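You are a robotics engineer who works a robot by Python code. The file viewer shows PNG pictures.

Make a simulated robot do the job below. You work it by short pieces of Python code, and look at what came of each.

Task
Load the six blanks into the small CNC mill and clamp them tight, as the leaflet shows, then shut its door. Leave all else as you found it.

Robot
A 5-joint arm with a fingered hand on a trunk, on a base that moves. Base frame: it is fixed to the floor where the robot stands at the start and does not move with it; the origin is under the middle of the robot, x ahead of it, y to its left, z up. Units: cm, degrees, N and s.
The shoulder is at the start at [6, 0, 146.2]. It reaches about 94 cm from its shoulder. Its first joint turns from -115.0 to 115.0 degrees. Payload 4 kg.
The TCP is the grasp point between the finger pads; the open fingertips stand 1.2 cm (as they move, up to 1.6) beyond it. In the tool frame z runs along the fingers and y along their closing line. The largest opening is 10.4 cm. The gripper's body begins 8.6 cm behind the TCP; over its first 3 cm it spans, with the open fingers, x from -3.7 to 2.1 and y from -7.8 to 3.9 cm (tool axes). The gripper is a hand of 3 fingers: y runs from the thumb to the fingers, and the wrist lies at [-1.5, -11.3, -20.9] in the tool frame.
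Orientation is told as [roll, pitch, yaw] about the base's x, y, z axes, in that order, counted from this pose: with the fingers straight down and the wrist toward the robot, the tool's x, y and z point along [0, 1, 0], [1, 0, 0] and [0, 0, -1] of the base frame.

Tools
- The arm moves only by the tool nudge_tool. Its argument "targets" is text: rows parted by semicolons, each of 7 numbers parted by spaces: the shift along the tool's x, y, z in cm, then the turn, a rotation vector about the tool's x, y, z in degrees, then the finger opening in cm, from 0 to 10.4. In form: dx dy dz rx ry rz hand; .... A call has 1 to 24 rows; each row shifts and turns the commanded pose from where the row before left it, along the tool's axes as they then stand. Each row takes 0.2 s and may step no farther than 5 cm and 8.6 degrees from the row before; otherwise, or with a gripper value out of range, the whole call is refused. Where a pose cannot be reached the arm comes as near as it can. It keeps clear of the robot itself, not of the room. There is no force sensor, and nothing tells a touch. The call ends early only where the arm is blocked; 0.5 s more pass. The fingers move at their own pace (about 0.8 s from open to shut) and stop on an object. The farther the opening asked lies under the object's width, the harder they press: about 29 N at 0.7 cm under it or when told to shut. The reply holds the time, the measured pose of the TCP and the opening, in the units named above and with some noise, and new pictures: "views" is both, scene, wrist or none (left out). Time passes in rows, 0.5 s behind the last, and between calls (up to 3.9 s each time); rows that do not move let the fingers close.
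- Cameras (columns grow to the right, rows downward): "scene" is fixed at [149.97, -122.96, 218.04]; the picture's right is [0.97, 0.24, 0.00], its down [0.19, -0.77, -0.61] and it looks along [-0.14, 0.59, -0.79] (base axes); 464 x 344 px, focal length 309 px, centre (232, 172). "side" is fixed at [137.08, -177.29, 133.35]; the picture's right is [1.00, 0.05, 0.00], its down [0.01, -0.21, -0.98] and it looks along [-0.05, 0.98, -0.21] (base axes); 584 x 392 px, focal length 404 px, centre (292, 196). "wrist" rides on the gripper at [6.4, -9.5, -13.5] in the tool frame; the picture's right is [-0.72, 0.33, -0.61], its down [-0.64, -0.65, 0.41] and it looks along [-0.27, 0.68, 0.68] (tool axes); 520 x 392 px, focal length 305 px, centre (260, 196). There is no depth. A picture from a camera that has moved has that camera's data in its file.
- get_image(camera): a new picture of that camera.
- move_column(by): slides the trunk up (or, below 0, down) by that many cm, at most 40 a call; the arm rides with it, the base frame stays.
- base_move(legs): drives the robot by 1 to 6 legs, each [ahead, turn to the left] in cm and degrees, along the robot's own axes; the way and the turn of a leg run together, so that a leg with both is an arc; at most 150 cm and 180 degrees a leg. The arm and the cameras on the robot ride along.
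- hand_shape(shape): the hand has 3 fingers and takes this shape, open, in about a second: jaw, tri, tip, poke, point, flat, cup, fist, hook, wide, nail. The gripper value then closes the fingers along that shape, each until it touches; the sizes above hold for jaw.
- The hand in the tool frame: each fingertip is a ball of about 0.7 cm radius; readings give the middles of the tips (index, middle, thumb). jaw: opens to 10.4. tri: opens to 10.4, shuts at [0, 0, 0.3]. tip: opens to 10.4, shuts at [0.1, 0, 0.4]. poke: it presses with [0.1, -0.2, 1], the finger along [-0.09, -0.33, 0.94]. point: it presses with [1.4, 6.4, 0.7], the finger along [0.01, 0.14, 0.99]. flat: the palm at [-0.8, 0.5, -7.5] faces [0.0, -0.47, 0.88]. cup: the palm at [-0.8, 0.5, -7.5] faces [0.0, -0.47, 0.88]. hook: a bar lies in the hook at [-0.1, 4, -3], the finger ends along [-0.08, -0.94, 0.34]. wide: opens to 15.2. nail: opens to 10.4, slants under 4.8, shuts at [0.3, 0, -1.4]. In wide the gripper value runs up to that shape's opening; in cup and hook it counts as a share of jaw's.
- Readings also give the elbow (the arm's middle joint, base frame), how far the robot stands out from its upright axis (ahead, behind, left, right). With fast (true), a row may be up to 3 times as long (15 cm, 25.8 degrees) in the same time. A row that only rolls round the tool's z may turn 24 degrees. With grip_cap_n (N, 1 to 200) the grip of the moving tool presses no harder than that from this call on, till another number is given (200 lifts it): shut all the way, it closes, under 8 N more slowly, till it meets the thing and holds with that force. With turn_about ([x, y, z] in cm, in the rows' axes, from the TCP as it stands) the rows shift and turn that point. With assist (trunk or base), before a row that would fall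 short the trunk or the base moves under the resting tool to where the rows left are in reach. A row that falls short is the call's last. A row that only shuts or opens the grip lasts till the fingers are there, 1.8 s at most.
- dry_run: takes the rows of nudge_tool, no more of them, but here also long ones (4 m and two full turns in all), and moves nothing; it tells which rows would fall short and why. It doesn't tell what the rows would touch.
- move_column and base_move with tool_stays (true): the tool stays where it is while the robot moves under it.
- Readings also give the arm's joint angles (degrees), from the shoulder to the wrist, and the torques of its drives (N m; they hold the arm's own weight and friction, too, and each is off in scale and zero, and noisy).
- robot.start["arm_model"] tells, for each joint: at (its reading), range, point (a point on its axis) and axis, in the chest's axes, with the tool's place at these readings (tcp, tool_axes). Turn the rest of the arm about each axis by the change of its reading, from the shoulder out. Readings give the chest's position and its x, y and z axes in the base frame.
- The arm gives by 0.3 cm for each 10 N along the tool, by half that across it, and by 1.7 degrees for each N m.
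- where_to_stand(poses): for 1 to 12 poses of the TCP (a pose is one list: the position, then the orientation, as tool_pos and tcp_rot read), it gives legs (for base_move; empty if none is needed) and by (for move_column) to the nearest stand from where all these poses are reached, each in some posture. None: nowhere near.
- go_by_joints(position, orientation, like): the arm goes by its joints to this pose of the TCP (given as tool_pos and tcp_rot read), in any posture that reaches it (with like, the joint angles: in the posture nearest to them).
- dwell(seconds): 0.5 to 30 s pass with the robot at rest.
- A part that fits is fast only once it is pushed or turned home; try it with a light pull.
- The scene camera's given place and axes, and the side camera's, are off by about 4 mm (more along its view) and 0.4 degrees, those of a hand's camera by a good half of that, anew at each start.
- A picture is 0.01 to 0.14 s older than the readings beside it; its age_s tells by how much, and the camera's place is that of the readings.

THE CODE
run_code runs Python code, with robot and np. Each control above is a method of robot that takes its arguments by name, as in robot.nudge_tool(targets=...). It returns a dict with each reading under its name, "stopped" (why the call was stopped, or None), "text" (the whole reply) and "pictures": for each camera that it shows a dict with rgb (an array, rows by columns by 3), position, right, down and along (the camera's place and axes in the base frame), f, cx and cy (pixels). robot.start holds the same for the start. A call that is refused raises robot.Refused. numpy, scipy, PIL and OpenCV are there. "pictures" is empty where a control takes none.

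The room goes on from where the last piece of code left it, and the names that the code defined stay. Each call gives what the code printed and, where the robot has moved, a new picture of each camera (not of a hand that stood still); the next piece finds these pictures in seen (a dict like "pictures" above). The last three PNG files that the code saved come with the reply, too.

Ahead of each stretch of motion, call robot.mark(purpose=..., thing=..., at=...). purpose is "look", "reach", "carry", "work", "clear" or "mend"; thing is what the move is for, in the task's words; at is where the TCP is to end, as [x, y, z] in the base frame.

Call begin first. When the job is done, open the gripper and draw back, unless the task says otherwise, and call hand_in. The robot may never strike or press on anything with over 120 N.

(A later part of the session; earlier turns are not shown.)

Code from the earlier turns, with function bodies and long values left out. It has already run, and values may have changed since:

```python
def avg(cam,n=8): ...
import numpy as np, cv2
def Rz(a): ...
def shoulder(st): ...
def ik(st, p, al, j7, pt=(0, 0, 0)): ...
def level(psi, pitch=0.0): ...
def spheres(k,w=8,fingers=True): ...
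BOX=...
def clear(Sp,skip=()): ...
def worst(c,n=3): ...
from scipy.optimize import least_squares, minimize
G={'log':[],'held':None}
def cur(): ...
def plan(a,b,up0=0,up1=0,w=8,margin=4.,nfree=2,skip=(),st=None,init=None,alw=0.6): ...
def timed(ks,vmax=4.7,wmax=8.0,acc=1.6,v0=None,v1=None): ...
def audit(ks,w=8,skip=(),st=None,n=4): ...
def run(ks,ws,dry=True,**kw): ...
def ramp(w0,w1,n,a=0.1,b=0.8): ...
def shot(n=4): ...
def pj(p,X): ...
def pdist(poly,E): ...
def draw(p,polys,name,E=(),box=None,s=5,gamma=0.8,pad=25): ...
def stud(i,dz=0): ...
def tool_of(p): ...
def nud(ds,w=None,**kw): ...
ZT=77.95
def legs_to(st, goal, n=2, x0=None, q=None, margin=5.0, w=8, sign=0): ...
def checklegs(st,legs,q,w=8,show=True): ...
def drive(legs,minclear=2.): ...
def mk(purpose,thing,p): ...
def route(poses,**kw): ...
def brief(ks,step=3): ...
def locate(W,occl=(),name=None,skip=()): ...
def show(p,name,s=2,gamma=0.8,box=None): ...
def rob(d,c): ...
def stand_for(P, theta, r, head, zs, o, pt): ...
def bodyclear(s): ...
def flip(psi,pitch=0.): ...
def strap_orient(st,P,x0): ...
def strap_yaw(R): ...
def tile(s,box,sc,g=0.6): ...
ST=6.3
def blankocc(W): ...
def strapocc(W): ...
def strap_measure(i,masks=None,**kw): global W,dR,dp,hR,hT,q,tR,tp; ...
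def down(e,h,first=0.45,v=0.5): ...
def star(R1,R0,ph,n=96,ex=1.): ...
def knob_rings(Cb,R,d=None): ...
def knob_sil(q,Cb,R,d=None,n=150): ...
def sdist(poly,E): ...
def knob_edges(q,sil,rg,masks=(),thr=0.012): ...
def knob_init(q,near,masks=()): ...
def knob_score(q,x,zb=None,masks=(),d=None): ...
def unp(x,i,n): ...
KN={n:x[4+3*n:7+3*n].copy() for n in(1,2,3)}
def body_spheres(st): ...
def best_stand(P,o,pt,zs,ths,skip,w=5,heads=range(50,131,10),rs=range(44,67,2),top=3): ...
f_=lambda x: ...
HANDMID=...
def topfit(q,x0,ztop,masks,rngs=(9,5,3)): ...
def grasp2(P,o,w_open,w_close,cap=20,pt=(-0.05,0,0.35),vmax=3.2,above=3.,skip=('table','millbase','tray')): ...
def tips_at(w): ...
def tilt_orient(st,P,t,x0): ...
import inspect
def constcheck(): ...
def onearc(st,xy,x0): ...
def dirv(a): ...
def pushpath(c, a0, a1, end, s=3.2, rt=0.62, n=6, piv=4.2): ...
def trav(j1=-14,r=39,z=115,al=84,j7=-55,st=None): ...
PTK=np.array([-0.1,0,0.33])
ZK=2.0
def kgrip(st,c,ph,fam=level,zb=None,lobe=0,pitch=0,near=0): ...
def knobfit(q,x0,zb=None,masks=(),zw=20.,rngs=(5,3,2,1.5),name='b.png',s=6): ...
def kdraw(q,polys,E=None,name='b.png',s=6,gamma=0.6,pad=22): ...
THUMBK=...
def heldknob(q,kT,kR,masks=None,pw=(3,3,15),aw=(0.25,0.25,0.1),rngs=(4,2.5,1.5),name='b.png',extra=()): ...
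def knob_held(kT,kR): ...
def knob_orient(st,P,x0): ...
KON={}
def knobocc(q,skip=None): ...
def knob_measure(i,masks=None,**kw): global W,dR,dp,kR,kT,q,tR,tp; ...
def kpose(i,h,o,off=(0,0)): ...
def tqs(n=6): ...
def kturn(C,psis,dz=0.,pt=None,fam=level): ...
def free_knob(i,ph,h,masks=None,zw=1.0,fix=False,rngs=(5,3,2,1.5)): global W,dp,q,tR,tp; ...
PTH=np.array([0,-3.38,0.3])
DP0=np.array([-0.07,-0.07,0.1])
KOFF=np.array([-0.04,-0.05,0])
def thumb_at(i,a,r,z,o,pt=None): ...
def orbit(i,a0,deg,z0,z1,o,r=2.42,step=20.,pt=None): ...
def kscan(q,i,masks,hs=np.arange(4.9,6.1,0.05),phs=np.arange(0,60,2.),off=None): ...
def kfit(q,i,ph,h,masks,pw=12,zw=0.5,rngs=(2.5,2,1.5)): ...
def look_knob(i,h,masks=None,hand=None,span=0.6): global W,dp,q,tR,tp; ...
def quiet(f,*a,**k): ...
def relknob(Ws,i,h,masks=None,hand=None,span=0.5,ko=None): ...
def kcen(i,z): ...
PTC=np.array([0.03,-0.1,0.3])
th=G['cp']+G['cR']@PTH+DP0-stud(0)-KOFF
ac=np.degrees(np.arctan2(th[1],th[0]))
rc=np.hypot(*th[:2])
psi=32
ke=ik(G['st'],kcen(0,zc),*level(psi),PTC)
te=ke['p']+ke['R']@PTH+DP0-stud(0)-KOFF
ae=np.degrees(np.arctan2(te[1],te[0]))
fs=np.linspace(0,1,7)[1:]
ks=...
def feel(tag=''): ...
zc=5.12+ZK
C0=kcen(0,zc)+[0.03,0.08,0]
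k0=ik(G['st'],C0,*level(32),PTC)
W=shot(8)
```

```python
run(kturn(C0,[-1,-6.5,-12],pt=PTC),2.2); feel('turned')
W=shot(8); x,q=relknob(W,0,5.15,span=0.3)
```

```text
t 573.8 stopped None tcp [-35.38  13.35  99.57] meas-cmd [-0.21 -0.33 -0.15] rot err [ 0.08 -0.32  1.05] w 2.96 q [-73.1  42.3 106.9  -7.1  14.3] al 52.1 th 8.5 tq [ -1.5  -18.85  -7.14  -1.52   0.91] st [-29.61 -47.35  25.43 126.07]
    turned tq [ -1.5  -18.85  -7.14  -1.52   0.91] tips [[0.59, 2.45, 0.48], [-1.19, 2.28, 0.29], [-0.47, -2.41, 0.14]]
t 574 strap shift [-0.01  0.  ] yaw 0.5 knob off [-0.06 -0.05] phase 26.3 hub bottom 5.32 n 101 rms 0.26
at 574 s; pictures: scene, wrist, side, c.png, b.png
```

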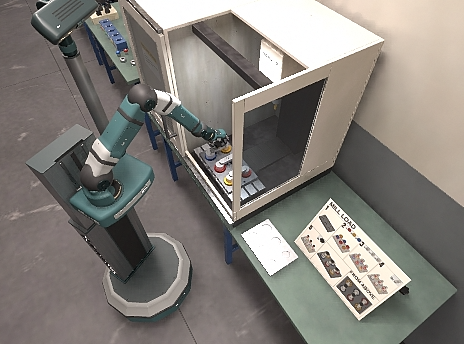

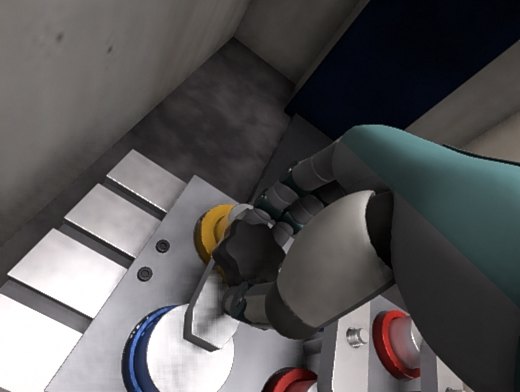

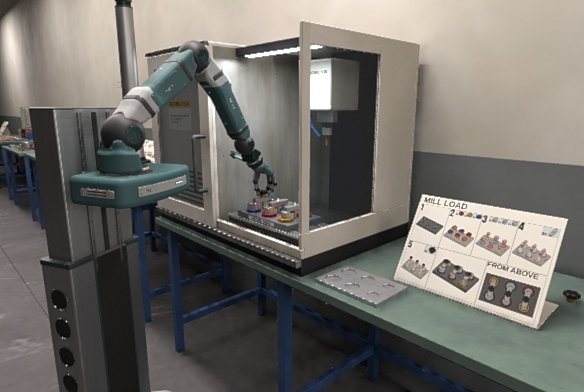

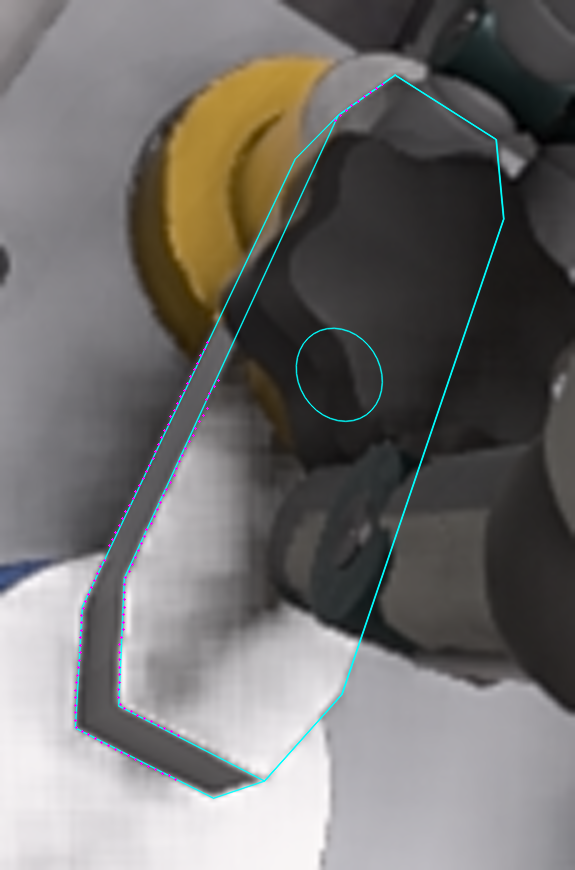

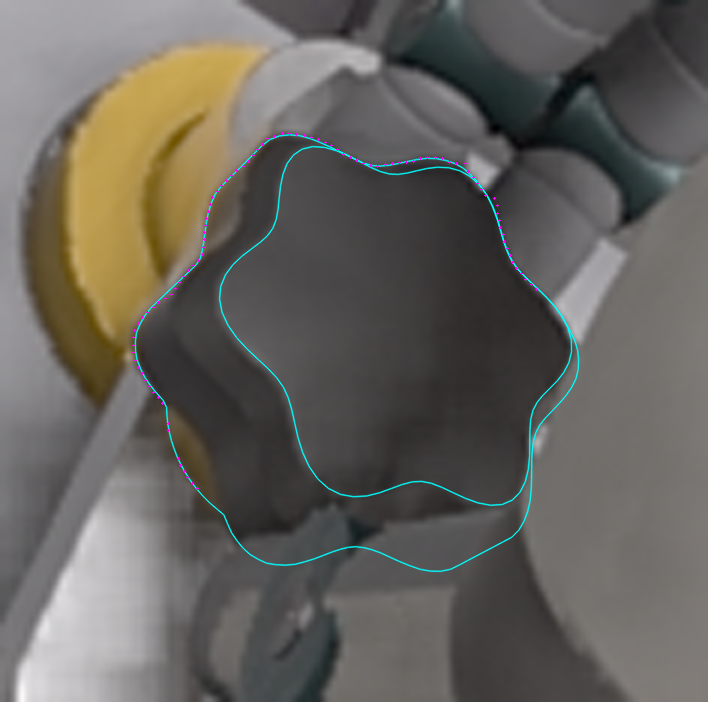

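```python
run(kturn(C0,[-17.5,-23,-28],pt=PTC),2.2); feel('turned')
W=shot(8); x,q=relknob(W,0,5.25,span=0.4)
```

```text
t 574.8 stopped None tcp [-35.84  13.6   99.53] meas-cmd [-0.76 -0.03 -0.16] rot err [ 0.43 -0.28  0.91] w 2.95 q [-72.3  42.7 111.7 -17.8  35.6] al 46.6 th 7.7 tq [  7.52 -17.15  -2.65  -0.04   0.24] st [-29.61 -47.35  25.43 126.06]
    turned tq [  7.52 -17.15  -2.65  -0.04   0.24] tips [[0.57, 2.26, 0.34], [-1.16, 2.38, 0.13], [1.18, -2.11, 0.17]]
t 575 strap shift [0.03 0.03] yaw 1.2 knob off [-0.08 -0.04] phase 20.9 hub bottom 5.20 n 86 rms 0.29
at 575 s; pictures: scene, wrist, side, c.png, b.png
```

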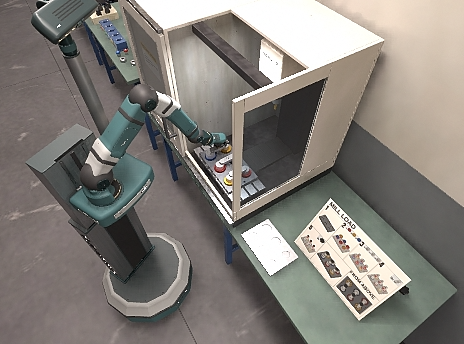

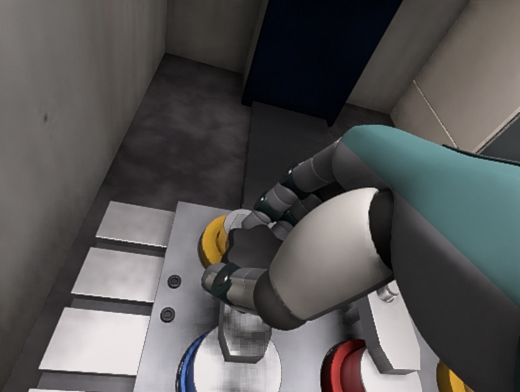

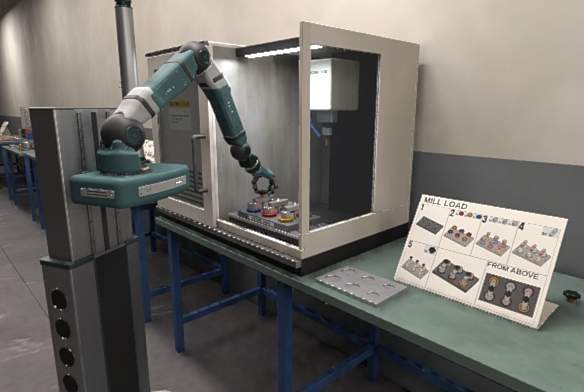

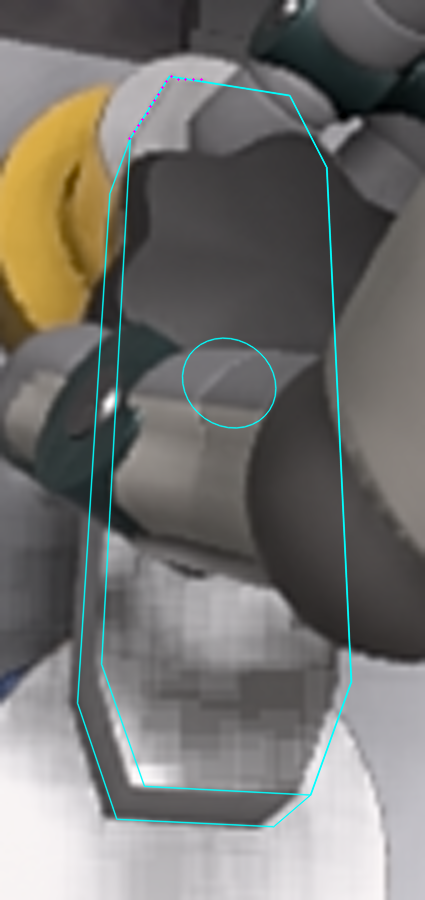

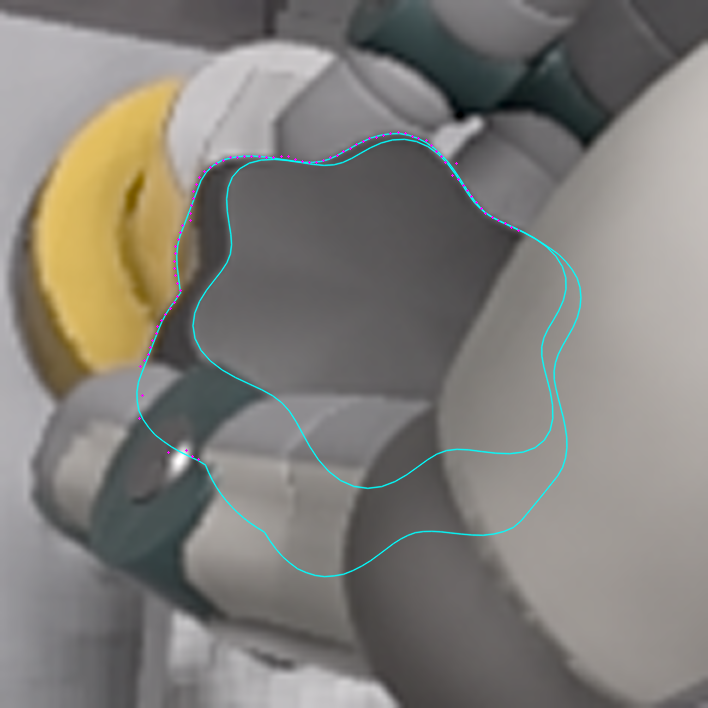

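```python
mk('clear','star knob',G['cp']+[0,0,4])
k0=ik(G['st'],G['cp'],*cur()[1:]); run([k0,k0],[5.6,5.6]); feel('open')
W=shot(8); x,q=relknob(W,0,5.25,span=0.4)
def kbundle(i,Ws,phs,h,masks=None,hand=None):
    masks=[THUMBK] if masks is None else masks; hand=[HANDMID] if hand is None else hand
    Q=[quiet(locate,w_,blankocc(w_)+strapocc(w_)+knobocc(w_)+hand) for w_ in Ws]
    x=np.r_[KOFF[:2],h,phs]; f=lambda x,j:knob_sil(Q[j],stud(i,x[2])+[x[0],x[1],0],Rz(x[3+j]))
    for rg in (3,2,1.5):
        Es=[knob_edges(Q[j],f(x,j),rg,masks) for j in range(len(Q))]
        x=least_squares(lambda x:np.concatenate([rob(pdist(f(x,j),Es[j]),0.6) for j in range(len(Q))]),x,x_scale=[1,1,1]+[20]*len(Q)).x
    print('bundle',x.round(2),[round(float(np.sqrt(np.mean(np.minimum(pdist(f(x,j),Es[j])**2,1)))),2) for j in range(len(Q))]); return x,Q
print([round(s['t']) for s in G['shots'][-8:]])
S_=G['shots']; xb,Q=kbundle(0,[S_[-6],S_[-5],S_[-4],S_[-3],S_[-1]],[56.8,56.2,43.6,26.3,x[2]],5.2)
```

```text
t 575.7 stopped None tcp [-34.88  13.48  99.52] meas-cmd [ 0.2  -0.14 -0.17] rot err [-0.    0.03 -0.19] w 5.4 q [-71.8  42.6 112.  -17.9  35.7] al 46.7 th 7.2 tq [  1.11 -18.5   -4.78  -0.75  -0.05] st [-29.61 -47.35  25.43 126.07]
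    open tq [  1.11 -18.5   -4.78  -0.75  -0.05] tips [[0.58, 3.63, 0.39], [-1.11, 3.48, 0.41], [0.37, -3.7, 0.36]]
t 576 strap shift [-0.08  0.02] yaw -1.9 knob off [-0.   -0.07] phase 21.1 hub bottom 5.22 n 109 rms 0.29
[566, 568, 569, 572, 573, 574, 575, 576]
bundle [-0.06 -0.02  5.2  56.83 56.7  43.5  25.73 21.25] [0.37, 0.34, 0.29, 0.6, 0.43]
at 576 s; pictures: scene, wrist, side, c.png, b.png
```

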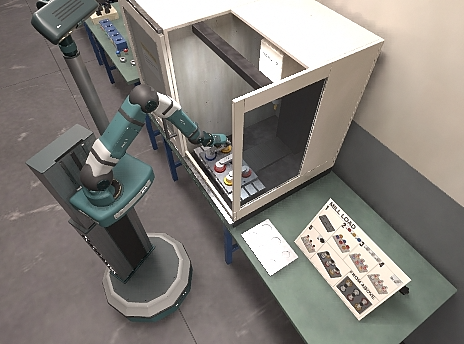

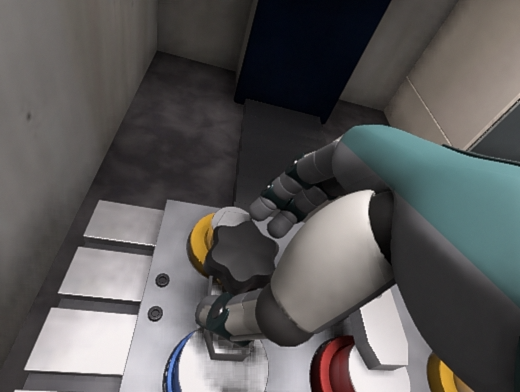

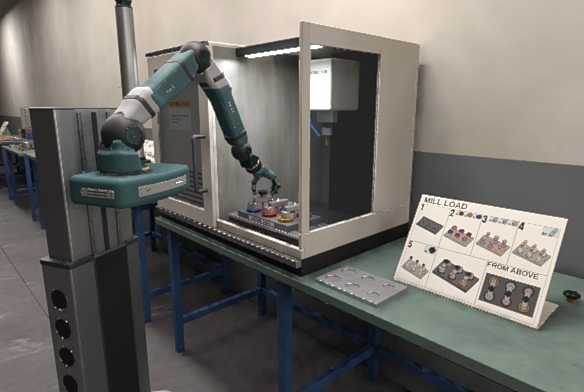

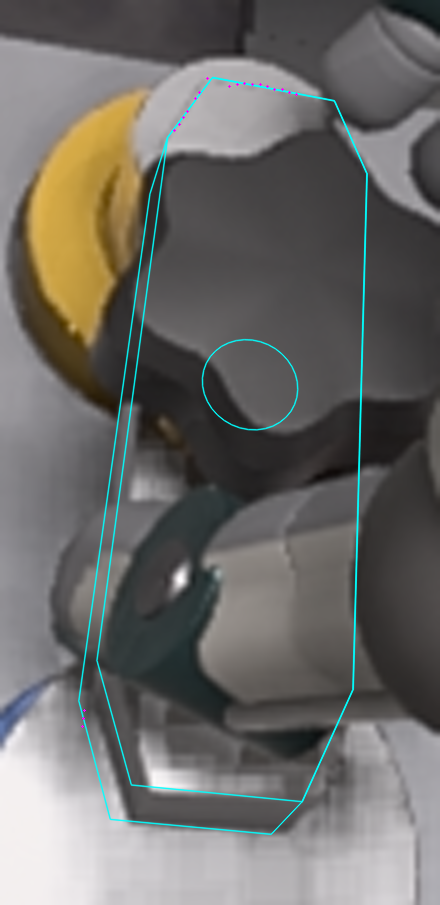

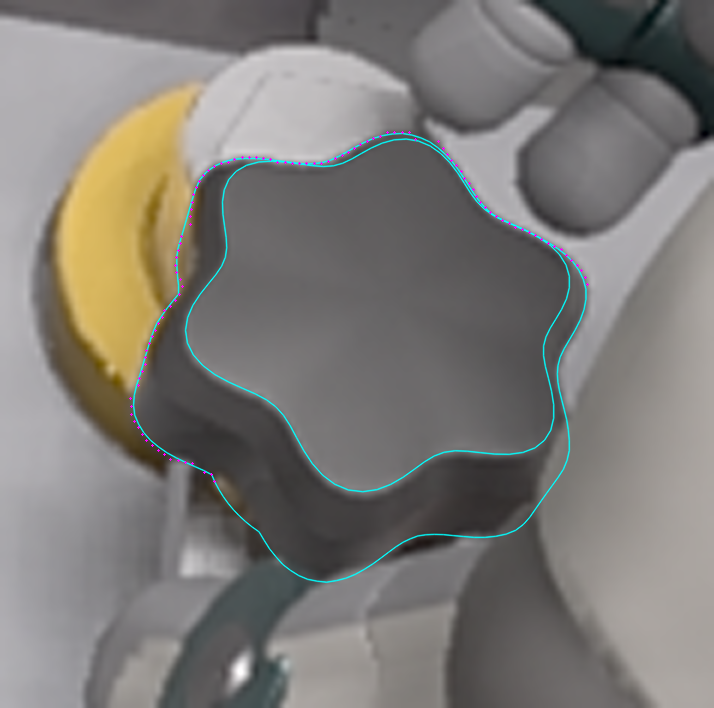

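```python
KON[0]=(5.2,21.1); BOX['kn1']=(stud(0)[0]-2.1,stud(0)[0]+2.1,stud(0)[1]-2.1,stud(0)[1]+2.1,97.5,100.4); G['held']=None
def ev(s,P,o,skip,w=6):
    k=ik(s,P,*o,PTK); return k,worst(clear(spheres(k,w),skip),2)
for s in [(27,-7.5,90,126),(30,-7.5,90,126),(33,-7,90,126),(38,-7,90,126),(44,-7,90,126),(33,-7,90,121),(38,-7,90,121)]:
    s=np.array(s,float)
    for psi in (25,15,8,-8,-25):
        k,c=ev(s,[*KN[3][:2],ZT+ZK],flip(psi),('table','k3','foot')); print(s,psi,'th',round(k['az']-90,1),'off',round((k['az']-90+psi-KN[3][2]+30)%60-30),'D',round(k['D'],1),k['ok'],k['q'].round(0),c)
```

```text
[ 27.   -7.5  90.  126. ] 25 th -5.7 off -14 D 65.7 True [  6.  87.  52.  83. 148.] [('fin2', 2.4, 50), ('wall', 5.0, 20)]
[ 27.   -7.5  90.  126. ] 15 th -4.6 off -23 D 64.4 True [  5.  83.  58.  78. 161.] [('fin2', 1.9, 50), ('wall', 6.0, 20)]
[ 27.   -7.5  90.  126. ] 8 th -3.9 off -29 D 64.0 True [  4.  82.  59.  76. 170.] [('fin2', 1.8, 50), ('wall', 6.3, 20)]
[ 27.   -7.5  90.  126. ] -8 th -2.3 off 16 D 64.4 True [   2.   83.   58.   76. -170.] [('fin2', 1.8, 40), ('wall', 5.9, 20)]
[ 27.   -7.5  90.  126. ] -25 th -1.0 off 1 D 67.1 True [   1.   91.   45.   86. -148.] [('fin2', 2.5, 40), ('wall', 3.7, 20)]
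[ 30.   -7.5  90.  126. ] 25 th -2.1 off -10 D 65.6 True [  2.  86.  52.  83. 148.] [('fin2', 2.6, 50), ('wall', 4.9, 20)]
[ 30.   -7.5  90.  126. ] 15 th -1.0 off -19 D 64.2 True [  1.  83.  58.  77. 161.] [('fin2', 1.9, 50), ('wall', 6.0, 20)]
[ 30.   -7.5  90.  126. ] 8 th -0.3 off -25 D 63.8 True [  0.  82.  60.  75. 170.] [('fin2', 1.8, 50), ('wall', 6.4, 20)]
[ 30.   -7.5  90.  126. ] -8 th 1.3 off 20 D 64.3 True [  -1.   83.   58.   76. -170.] [('fin2', 1.8, 40), ('wall', 6.0, 20)]
[ 30.   -7.5  90.  126. ] -25 th 2.7 off 4 D 66.9 True [  -3.   90.   45.   86. -148.] [('fin2', 2.4, 40), ('wall', 3.9, 20)]
[ 33.  -7.  90. 126.] 25 th 1.5 off -7 D 65.2 True [ -2.  85.  54.  82. 148.] [('fin2', 2.8, 49), ('wall', 4.8, 20)]
[ 33.  -7.  90. 126.] 15 th 2.6 off -16 D 63.8 True [ -3.  82.  60.  76. 161.] [('fin2', 1.9, 50), ('wall', 6.0, 20)]
[ 33.  -7.  90. 126.] 8 th 3.4 off -22 D 63.4 True [ -3.  81.  62.  74. 170.] [('fin2', 1.8, 50), ('wall', 6.4, 20)]
[ 33.  -7.  90. 126.] -8 th 5.0 off 24 D 63.8 True [  -5.   82.   60.   75. -170.] [('fin2', 1.8, 40), ('wall', 6.2, 20)]
[ 33.  -7.  90. 126.] -25 th 6.3 off 8 D 66.5 True [  -6.   89.   48.   85. -148.] [('fin2', 2.2, 40), ('wall', 4.2, 20)]
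[ 38.  -7.  90. 126.] 25 th 7.6 off -1 D 65.6 True [ -8.  86.  52.  83. 148.] [('fin2', 3.2, 47), ('wall', 4.9, 20)]
[ 38.  -7.  90. 126.] 15 th 8.7 off -10 D 64.3 True [ -9.  83.  58.  77. 161.] [('fin2', 2.1, 50), ('wall', 6.2, 20)]
[ 38.  -7.  90. 126.] 8 th 9.4 off -16 D 63.8 True [ -9.  82.  60.  75. 170.] [('fin2', 1.8, 50), ('wall', 6.6, 20)]
[ 38.  -7.  90. 126.] -8 th 11.0 off 30 D 64.3 True [ -11.   83.   58.   76. -170.] [('fin2', 1.8, 50), ('wall', 6.6, 20)]
[ 38.  -7.  90. 126.] -25 th 12.3 off 14 D 66.9 True [ -12.   90.   45.   86. -148.] [('fin2', 2.1, 40), ('leaf', 4.6, 13)]
[ 44.  -7.  90. 126.] 25 th 14.6 off 6 D 66.8 True [-15.  89.  46.  86. 148.] [('fin2', 3.4, 45), ('wall', 4.6, 34)]
[ 44.  -7.  90. 126.] 15 th 15.7 off -3 D 65.4 True [-16.  85.  53.  80. 161.] [('fin2', 2.5, 50), ('leaf', 6.0, 14)]
[ 44.  -7.  90. 126.] 8 th 16.4 off -9 D 65.0 True [-16.  84.  55.  78. 170.] [('fin2', 1.9, 50), ('leaf', 6.1, 14)]
[ 44.  -7.  90. 126.] -8 th 17.9 off -23 D 65.4 True [ -18.   85.   53.   79. -170.] [('fin2', 1.6, 50), ('leaf', 5.6, 14)]
[ 44.  -7.  90. 126.] -25 th 19.2 off 21 D 68.1 True [ -19.   94.   38.   90. -148.] [('fin2', 1.9, 40), ('leaf', 2.9, 13)]
[ 33.  -7.  90. 121.] 25 th 1.5 off -7 D 63.4 True [ -2.  77.  62.  82. 148.] [('fin2', 2.8, 49), ('wall', 4.8, 20)]
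[ 33.  -7.  90. 121.] 15 th 2.6 off -16 D 62.0 True [ -3.  75.  67.  77. 161.] [('fin2', 1.9, 50), ('wall', 6.0, 20)]
[ 33.  -7.  90. 121.] 8 th 3.4 off -22 D 61.6 True [ -3.  74.  68.  75. 170.] [('fin2', 1.8, 50), ('wall', 6.4, 20)]
[ 33.  -7.  90. 121.] -8 th 5.0 off 24 D 62.1 True [  -5.   75.   67.   76. -170.] [('fin2', 1.8, 40), ('wall', 6.2, 20)]
[ 33.  -7.  90. 121.] -25 th 6.3 off 8 D 64.6 True [  -6.   81.   57.   84. -148.] [('fin2', 2.2, 40), ('wall', 4.2, 20)]
[ 38.  -7.  90. 121.] 25 th 7.6 off -1 D 63.8 True [ -8.  78.  60.  83. 148.] [('fin2', 3.2, 47), ('wall', 4.9, 20)]
[ 38.  -7.  90. 121.] 15 th 8.7 off -10 D 62.5 True [ -9.  75.  65.  78. 161.] [('fin2', 2.1, 50), ('wall', 6.2, 20)]
[ 38.  -7.  90. 121.] 8 th 9.4 off -16 D 62.1 True [ -9.  74.  67.  76. 170.] [('fin2', 1.8, 50), ('wall', 6.6, 20)]
[ 38.  -7.  90. 121.] -8 th 11.0 off 30 D 62.5 True [ -11.   75.   65.   77. -170.] [('fin2', 1.8, 50), ('leaf', 6.4, 14)]
[ 38.  -7.  90. 121.] -25 th 12.3 off 14 D 65.1 True [ -12.   81.   55.   86. -148.] [('fin2', 2.1, 40), ('wall', 4.7, 20)]
at 576 s; pictures: none, as the robot has not moved
```

```python
for i in (1,2):
  for th in (-12,-4,4,12):
    for r_ in (58,62):
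      P=stud(i,7.5); s=stand_for(P,th,r_,30,126,flip(20),PTK); out=[]
      for psi in (34,20,7):
        k=ik(s,P,*flip(psi),PTK); out.append((round(k['D']),worst(clear(spheres(k,5.5),('stud%d'%(i+1),'s%d'%(i+1),'bBM','bFM','bBR','bFR','plate')),1)[0]))
      print(i,th,r_,s.round(1),out,bodyclear(s)[:2])
st=G['st']
for tv in [(-14,28,114,125,155),(-14,30,114,115,155),(-14,33,114,105,155)]:
    b=trav(*tv); k=ik(st,*b); print(tv,k['q'].round(0),k['ok']); audit([k],6)
    S_=spheres(k,6); sh=shoulder(st); print('outer',(np.hypot(S_[:,0]-sh[0],S_[:,1]-sh[1])+S_[:,3]).max())
```

```text
1 -12 58 [-40.1 -34.5  30.  126. ] [(61, ('head', -0.2, 20)), (58, ('head', 1.9, 20)), (57, ('head', 2.5, 20))] ('handle', 8.0)
1 -12 62 [-40.9 -38.4  30.  126. ] [(65, ('head', -0.2, 20)), (62, ('head', 1.9, 20)), (61, ('head', 2.5, 20))] ('handle', 11.2)
1 -4 58 [-33.7 -35.3  30.  126. ] [(61, ('head', -0.8, 20)), (58, ('head', 1.7, 20)), (57, ('head', 2.4, 20))] ('handle', 12.1)
1 -4 62 [-34.  -39.3  30.  126. ] [(65, ('head', -0.8, 20)), (62, ('head', 1.7, 20)), (61, ('head', 2.4, 20))] ('handle', 15.4)
1 4 58 [-27.4 -35.3  30.  126. ] [(61, ('head', -1.0, 20)), (58, ('head', 1.6, 20)), (57, ('head', 2.6, 20))] ('leg1', 10.2)
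1 4 62 [-27.1 -39.3  30.  126. ] [(65, ('head', -1.0, 20)), (62, ('head', 1.6, 20)), (61, ('head', 2.6, 20))] ('leg1', 13.7)
1 12 58 [-21.  -34.3  30.  126. ] [(61, ('head', -1.0, 20)), (58, ('head', 1.8, 20)), (57, ('head', 3.0, 20))] ('leg1', 7.5)
1 12 62 [-20.2 -38.2  30.  126. ] [(65, ('head', -1.0, 20)), (62, ('head', 1.8, 20)), (61, ('head', 3.0, 20))] ('leg1', 11.3)
2 -12 58 [-30.4 -34.5  30.  126. ] [(61, ('rwall', 2.6, 34)), (58, ('rwall', 2.4, 34)), (57, ('rwall', 2.7, 34))] ('leg1', 10.5)
2 -12 62 [-31.3 -38.4  30.  126. ] [(65, ('rwall', 2.7, 34)), (62, ('rwall', 2.4, 34)), (61, ('rwall', 2.6, 34))] ('leg1', 14.4)
2 -4 58 [-24.1 -35.4  30.  126. ] [(61, ('head', 1.0, 20)), (58, ('head', 2.1, 20)), (57, ('head', 2.5, 20))] ('leg1', 9.1)
2 -4 62 [-24.4 -39.4  30.  126. ] [(65, ('head', 0.9, 20)), (62, ('head', 2.1, 20)), (61, ('head', 2.5, 20))] ('leg1', 13.0)
2 4 58 [-17.7 -35.3  30.  126. ] [(61, ('head', -0.5, 20)), (58, ('head', 1.7, 20)), (57, ('head', 2.7, 20))] ('leg1', 7.9)
2 4 62 [-17.4 -39.3  30.  126. ] [(65, ('head', -0.5, 20)), (62, ('head', 1.7, 20)), (61, ('head', 2.7, 20))] ('leg1', 11.8)
2 12 58 [-11.4 -34.4  30.  126. ] [(61, ('head', -1.0, 20)), (58, ('head', 1.9, 20)), (57, ('head', 3.0, 20))] ('leg1', 6.8)
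2 12 62 [-10.5 -38.3  30.  126. ] [(65, ('head', -0.9, 20)), (62, ('head', 1.9, 20)), (61, ('head', 3.0, 20))] ('leg1', 10.7)
(-14, 28, 114, 125, 155) [-14.  13. 123.  79. 155.] True
rows 1 ok True lim 17.0 Dmax 39.5 self 10.9 [('rwall', (16.3, 0, 20)), ('bar', (31.3, 0, 20)), ('millbase', (32.2, 0, 55)), ('plate', (34.2, 0, 55))]
outer 43.197384255456974
(-14, 30, 114, 115, 155) [-14.   8. 126.  71. 155.] True
rows 1 ok True lim 17.0 Dmax 38.1 self 12.1 [('rwall', (17.1, 0, 20)), ('bar', (31.5, 0, 20)), ('millbase', (32.0, 0, 55)), ('plate', (33.8, 0, 55))]
outer 42.635117160673346
(-14, 33, 114, 105, 155) [-14.   6. 128.  61. 155.] True
rows 1 ok True lim 17.0 Dmax 37.3 self 14.5 [('rwall', (17.7, 0, 20)), ('millbase', (31.5, 0, 55)), ('bar', (31.7, 0, 20)), ('plate', (33.3, 0, 55))]
outer 42.75042391143272
at 576 s; pictures: none, as the robot has not moved
```

```python
def boxlines(p,B):
    u0,u1,v0,v1,z0,z1=B; c=np.array([[u,v,z] for u in (u0,u1) for v in (v0,v1) for z in (z0,z1)])
    F=[[0,1,3,2],[4,5,7,6],[0,1,5,4],[2,3,7,6]]; return [pj(p,c[f]) for f in F]
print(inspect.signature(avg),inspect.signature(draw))
ps=avg('side',4); pc=avg('scene',4)
draw(ps,boxlines(ps,BOX['head']),'a.png',s=6,box=(270,30,400,170)); draw(pc,boxlines(pc,BOX['head']),'b.png',s=6,box=(220,20,350,170))
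```

```text
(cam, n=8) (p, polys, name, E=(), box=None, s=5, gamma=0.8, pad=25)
at 576 s; pictures: a.png, b.png
```

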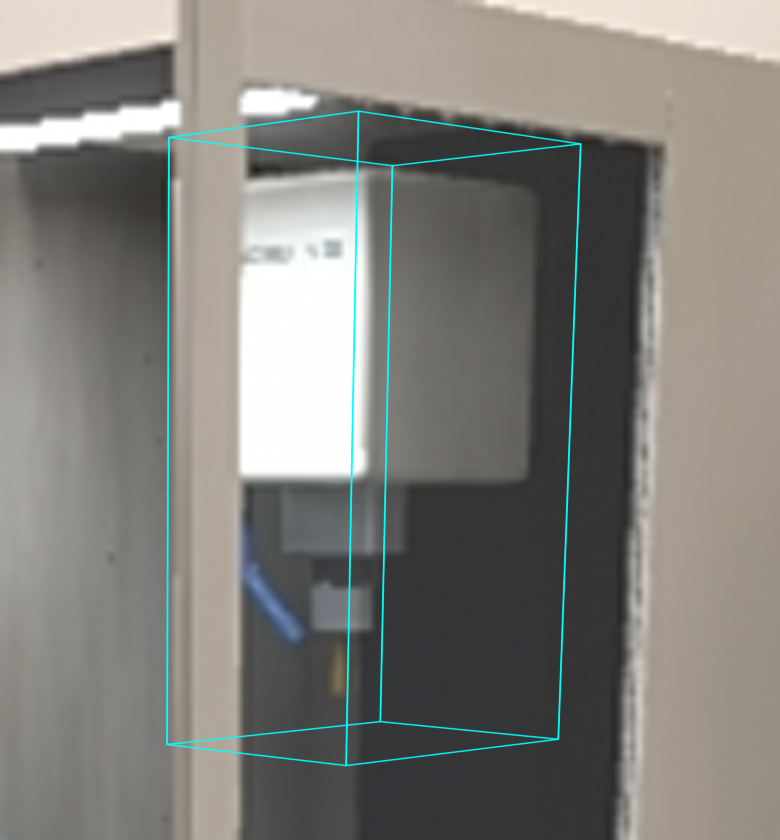

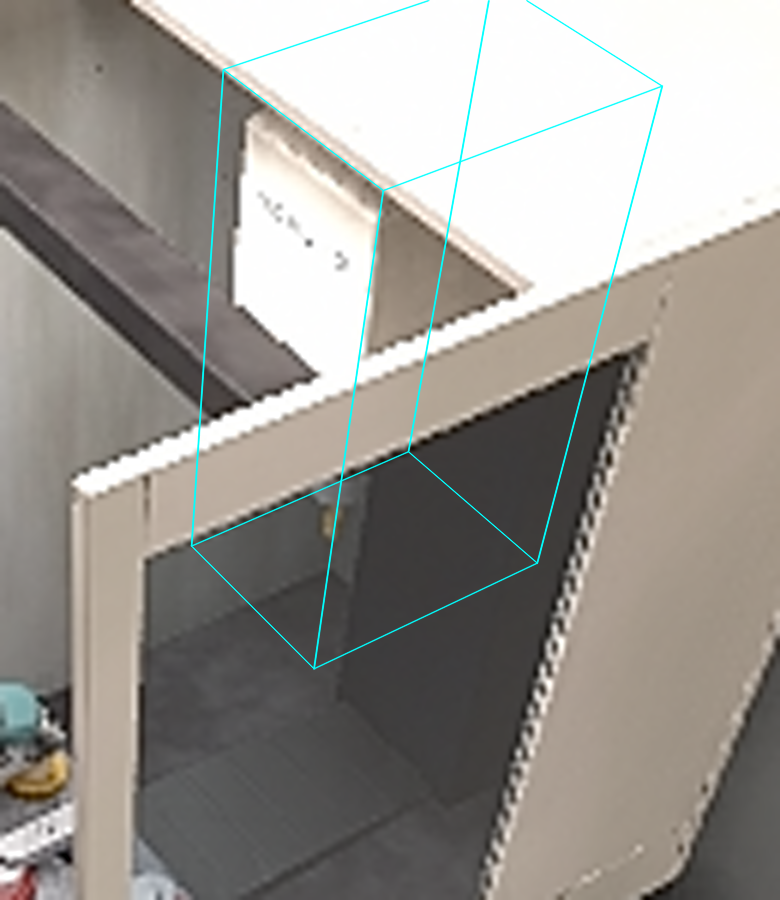

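```python
BOX['head']=(-34,-17,32.5,55,130.5,155); BOX['nose']=(-35,-21,35,46,115,131)
b=trav(-8,30,114,118,152)
p0,al,j7=cur(); a2=(p0+[0,0,4.0],al,j7)
path=plan(a2,b,up0=3,up1=0,w=6,margin=5,nfree=2); ks=[ik(st,p0+[0,0,z_],al,j7) for z_ in (0.7,2.1,4.0)]+timed(path,v0=2.5); m=audit(ks[2:],6); brief(ks,2)
goal=np.array([40,-7.3,90,126.05])
legs=legs_to(st,goal,n=2,q=ks[-1]['q'],margin=9,sign=1); checklegs(st,legs,ks[-1]['q'])
```

```text
rows 28 ok True lim 13.2 Dmax 44.8 self 8.8 [('kn1', (2.1, 0, 45)), ('stud1', (4.8, 0, 45)), ('s1', (4.8, 0, 45)), ('rwall', (4.9, 10, 42))]
[[-35, 14, 100, 47, -72], [-35, 14, 104, 47, -72], [-31, 12, 105, 50, -68], [-26, 8, 106, 56, -62], [-21, 5, 107, 61, -57], [-18, 1, 108, 66, -52], [-14, -2, 108, 72, -46], [-11, -6, 109, 77, -41], [-8, -10, 110, 83, -35], [-6, -13, 111, 89, -30], [-4, -16, 111, 95, -25], [-2, -19, 112, 101, -20], [0, -22, 113, 108, -15], [1, -26, 114, 114, -10], [1, -28, 114, 118, -8]]
legs [[54.8, -12.9], [30.9, 77.5]] end [ 40.    -7.3   89.97 126.07] shoulder [ 40.    -1.3  126.07] body (4.5, 'leg2', [40.0, -7.0, 90.0, 126.0]) arm (9.3, 'leaf', 55, [40.0, -7.0, 90.0, 126.0])
at 576 s; pictures: none, as the robot has not moved
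```

```python
mk('clear','star knob',b[0]); run(ks,ramp(G['w'],6.2,len(ks),0.1,0.5))
goal=np.array([39,-7.3,90,126.05])
legs=legs_to(G['st'],goal,n=2,q=G['q'],margin=9,sign=1)
mk('reach','star knob',[KN[3][0],KN[3][1],ZT+ZK])
drive([legs[0]])
legs=onearc(G['st'],goal[:2],legs[1]); drive(legs)
st=G['st']; W=shot(6); print(pj(W,np.array([*KN[3][:2],ZT+2])))
```

```text
t 582.8 stopped None tcp [  0.63 -28.41 113.86] meas-cmd [-0.21 -0.16 -0.14] rot err [ 0.15  0.14 -0.28] w 6.03 q [ -6.6  10.1 124.7  73.2 151.7] al 118.0 th -58.0 tq [  0.31 -10.96  -5.9    0.54   0.01] st [-29.62 -47.35  25.43 126.07]
legs [[54.1, -12.3]] end [ 21.32 -29.55  13.1  126.07] shoulder [ 27.16 -28.19 126.07] body (8.8, 'leg1', [2.0, -35.0, 18.0, 126.0]) arm (21.0, 'rwall', 30, [-30.0, -47.0, 25.0, 126.0])
t 586.0 stopped None tcp [ 54.33 -16.51 113.92] meas-cmd [0. 0. 0.] rot err [0. 0. 0.] w 6.03 q [ -6.7  10.1 124.7  73.2 151.6] al 118.0 th -69.3 tq [  0.28 -11.27  -5.56   0.38  -0.03] st [ 21.04 -29.    14.   126.07]
legs [[30.2, 72.7]] end [ 39.04  -7.27  86.7  126.07] shoulder [ 39.38  -1.28 126.07] body (4.2, 'table', [39.0, -7.0, 87.0, 126.0]) arm (9.3, 'leaf', 55, [39.0, -7.0, 87.0, 126.0])
t 589.6 stopped None tcp [ 36.6   28.6  113.81] meas-cmd [0. 0. 0.] rot err [0. 0. 0.] w 6.03 q [ -6.7  10.2 124.7  73.2 151.7] al 118.1 th 4.1 tq [  0.99 -11.41  -5.65   0.45  -0.01] st [ 38.84  -7.04  87.4  126.04]
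[-75.61 371.34]
at 590 s; pictures: scene, wrist, side
```

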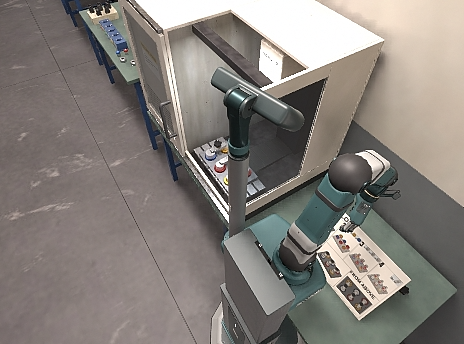

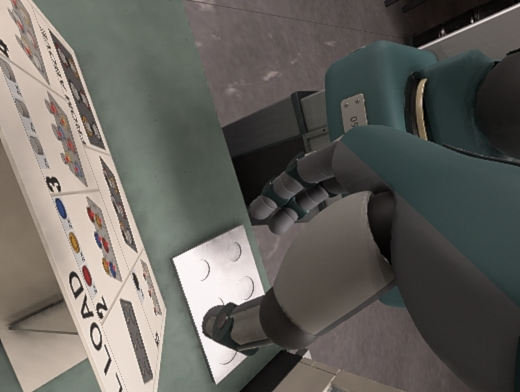

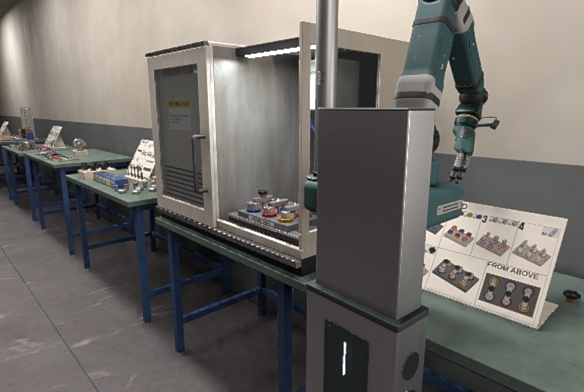

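```python
psi,kg=kgrip(st,KN[3],KN[3][2]-3,fam=flip,near=20); og=flip(psi); print(psi,og,kg['az']-90,kg['D'])
kh=ik(st,[*KN[3][:2],ZT+ZK+4.5],*og,PTK)
v1=(np.array([33.,45.,111.]),123,152)
path=route([cur(),v1,(kh['p'],*og)],up0=0,up1=8,w=6.2,margin=4,skip=('table','k3','foot')); ks=timed(path); m=audit(ks,6.2,skip=('table','k3','foot')); brief(ks,1)
path2=plan(cur(),(kh['p'],*og),up0=0,up1=12,w=6.2,margin=4.5,nfree=2,skip=('table','k3','foot')); ks2=timed(path2); m=audit(ks2,6.2,skip=('table','k3','foot')); brief(ks2,1)
```

```text
20.85110051558854 (np.float64(130.088854125556), np.float64(153.53317513580976)) 9.35161009404355 65.13459946338261
rows 12 ok True lim 18.5 Dmax 63.5 self 14.0 [('fin2', (2.8, 11, 50)), ('leaf', (4.4, 6, 50)), ('wall', (5.5, 10, 20)), ('fin1', (20.0, 9, 40))]
[[36, 30, 114, 119, -7], [36, 33, 113, 119, -8], [35, 37, 112, 121, -8], [34, 42, 111, 122, -9], [33, 45, 108, 124, -10], [32, 45, 104, 126, -11], [32, 46, 99, 128, -11], [31, 46, 95, 129, -12], [31, 46, 91, 130, -12], [31, 46, 88, 130, -12], [31, 46, 86, 130, -12], [31, 46, 85, 130, -12]]
rows 13 ok True lim 18.5 Dmax 63.5 self 13.9 [('fin2', (2.8, 12, 50)), ('leaf', (4.4, 4, 45)), ('wall', (4.5, 7, 34)), ('fin1', (19.6, 8, 40))]
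[[36, 30, 114, 119, -7], [36, 33, 114, 120, -8], [36, 37, 113, 121, -7], [36, 41, 111, 121, -6], [37, 44, 109, 121, -5], [37, 47, 105, 122, -5], [37, 48, 102, 123, -5], [35, 49, 98, 125, -7], [34, 48, 94, 127, -9], [32, 47, 90, 129, -11], [31, 46, 87, 130, -12], [31, 46, 86, 130, -12], [31, 46, 85, 130, -12]]
at 590 s; pictures: none, as the robot has not moved
```

```python
mk('reach','star knob',kg['p']); run(ks,6.2)
W=shot(8); x=knobfit(W,KN[3],masks=[HANDMID],zw=8,rngs=(9,5,3,2,1.5)); print(G['r']['fingertips'])
draw(W,boxlines(W,BOX['fin2'])+boxlines(W,BOX['foot'])[:1],'a.png',s=2,box=(0,0,520,392))
```

```text
t 592.4 stopped None tcp [31.16 46.15 84.67] meas-cmd [ 0.02  0.08 -0.07] rot err [-0.05 -0.12 -0.1 ] w 6.03 q [-12.   78.   60.9  81.2 153.5] al 130.1 th 9.4 tq [  0.65 -21.79  -5.16   0.78   0.  ] st [ 38.84  -7.03  87.4  126.04]
knob [30.7  45.96 33.62 78.08] n 164 in 164 rms 0.25
[[0.58, 3.81, 0.3], [-1.14, 3.78, 0.46], [-0.04, -3.75, 0.34]]
at 592 s; pictures: scene, wrist, side, b.png, a.png
```

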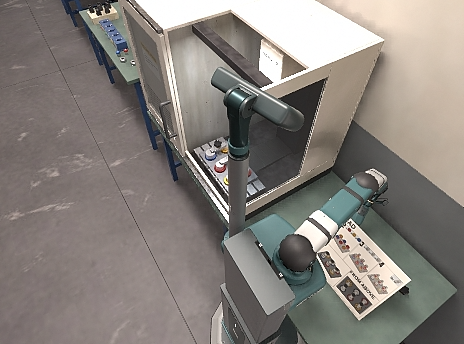

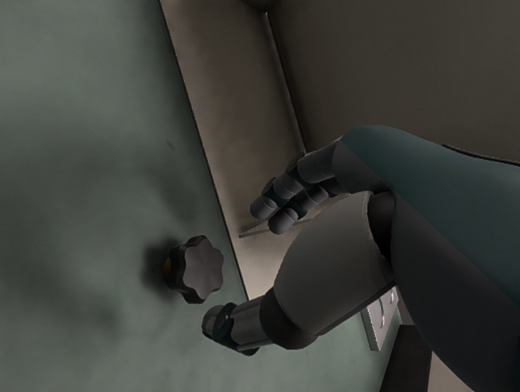

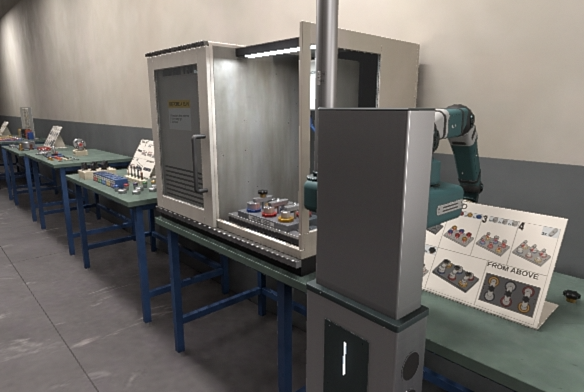

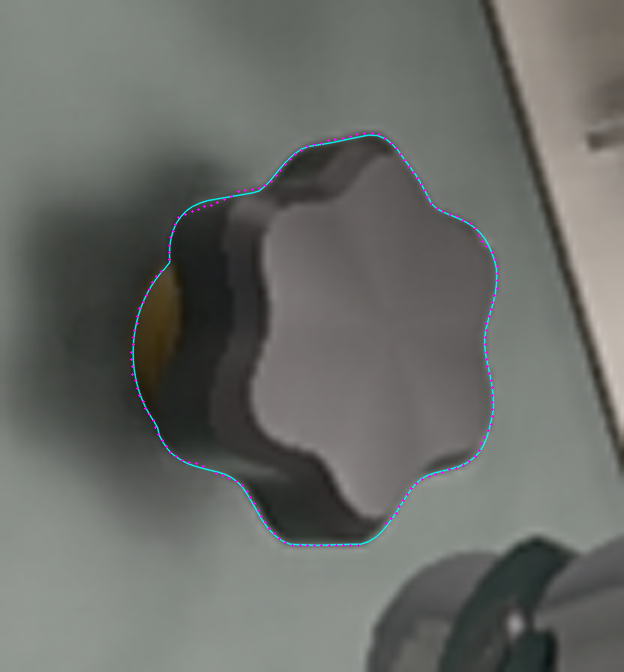

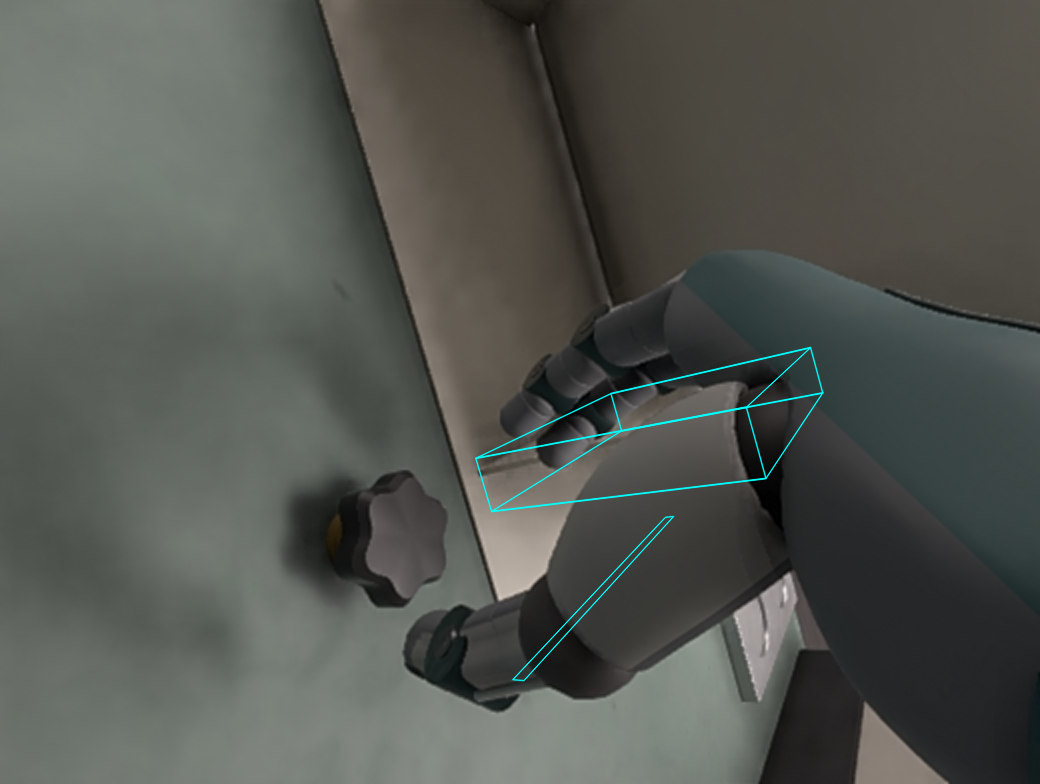

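```python
tp,tR=tool_of(W); dp=tp-G['cp']; print(dp); xk=x.copy()
psi,kg=kgrip(st,x,x[2]-3,fam=flip,near=20); og=flip(psi)
P=np.array([x[0]-dp[0],x[1]-dp[1],x[3]-0.06+ZK-dp[2]])
grasp2(P,og,6.2,2.6,cap=16,pt=PTK,above=2,skip=('table','k3','foot')); print(G['r']['fingertips'])
W=shot(8); x=knobfit(W,xk[:3],zb=xk[3],masks=[THUMBK],zw=8,name='a.png'); tp,tR=tool_of(W)
kT=tR.T@(np.array([x[0],x[1],x[3]])-tp); kR=tR.T@Rz(x[2]); print(kT,kT+kR[:,2]*ZK)
G['held']=knob_held(kT,kR); del BOX['k3']
mk('carry','star knob',stud(1,ST+2.3))
nud([(0,0,0.5),(0,0,1.2),(0,0,1.8),(0,0,1.2)])
W=shot(8); kT,kR=heldknob(W,kT,kR,aw=(0.1,0.1,0.1)); print(G['r']['fingertips'])
```

```text
[ 0.07 -0.2  -0.12]
rows 4 ok True lim 18.6 Dmax 65.3 self 23.2 [('fin2', (2.8, 0, 50)), ('wall', (5.3, 1, 20)), ('leaf', (6.5, 3, 14)), ('fin1', (20.2, 0, 40))]
t 594.5 stopped None tcp [30.9  46.33 80.54] meas-cmd [0.11 0.07 0.11] rot err [ 0.03 -0.06 -0.15] w 3.55 q [-12.2  85.3  53.4  81.4 153.4] al 130.1 th 9.6 tq [  0.77 -21.92  -5.57   0.8    0.06] st [ 38.84  -7.03  87.4  126.04]
[[0.61, 2.43, 0.37], [-1.11, 2.52, 0.46], [-0.01, -2.45, 0.24]]
knob [30.56 46.25 35.4  78.17] n 110 in 109 rms 0.30
[ 0.44 -0.18  2.31] [-0.14 -0.18  0.39]
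t 595.8 stopped None tcp [30.86 46.27 85.24] meas-cmd [0.06 0.02 0.11] rot err [ 0.03 -0.06 -0.15] w 3.53 q [-12.2  77.5  60.9  81.8 153.4] al 130.2 th 9.6 tq [  0.39 -21.78  -5.5    0.87   0.02] st [ 38.84  -7.03  87.4  126.03]
held knob head [-0.16 -0.19  0.43] change [-0.02 -0.01  0.04  0.72 -0.06  0.38] up [ 0.01 -0.01  1.  ] phase 35.0 n 108 rms 0.23
[[0.69, 2.34, 0.42], [-1.14, 2.35, 0.37], [0.05, -2.56, 0.33]]
at 596 s; pictures: scene, wrist, side, a.png, b.png
```

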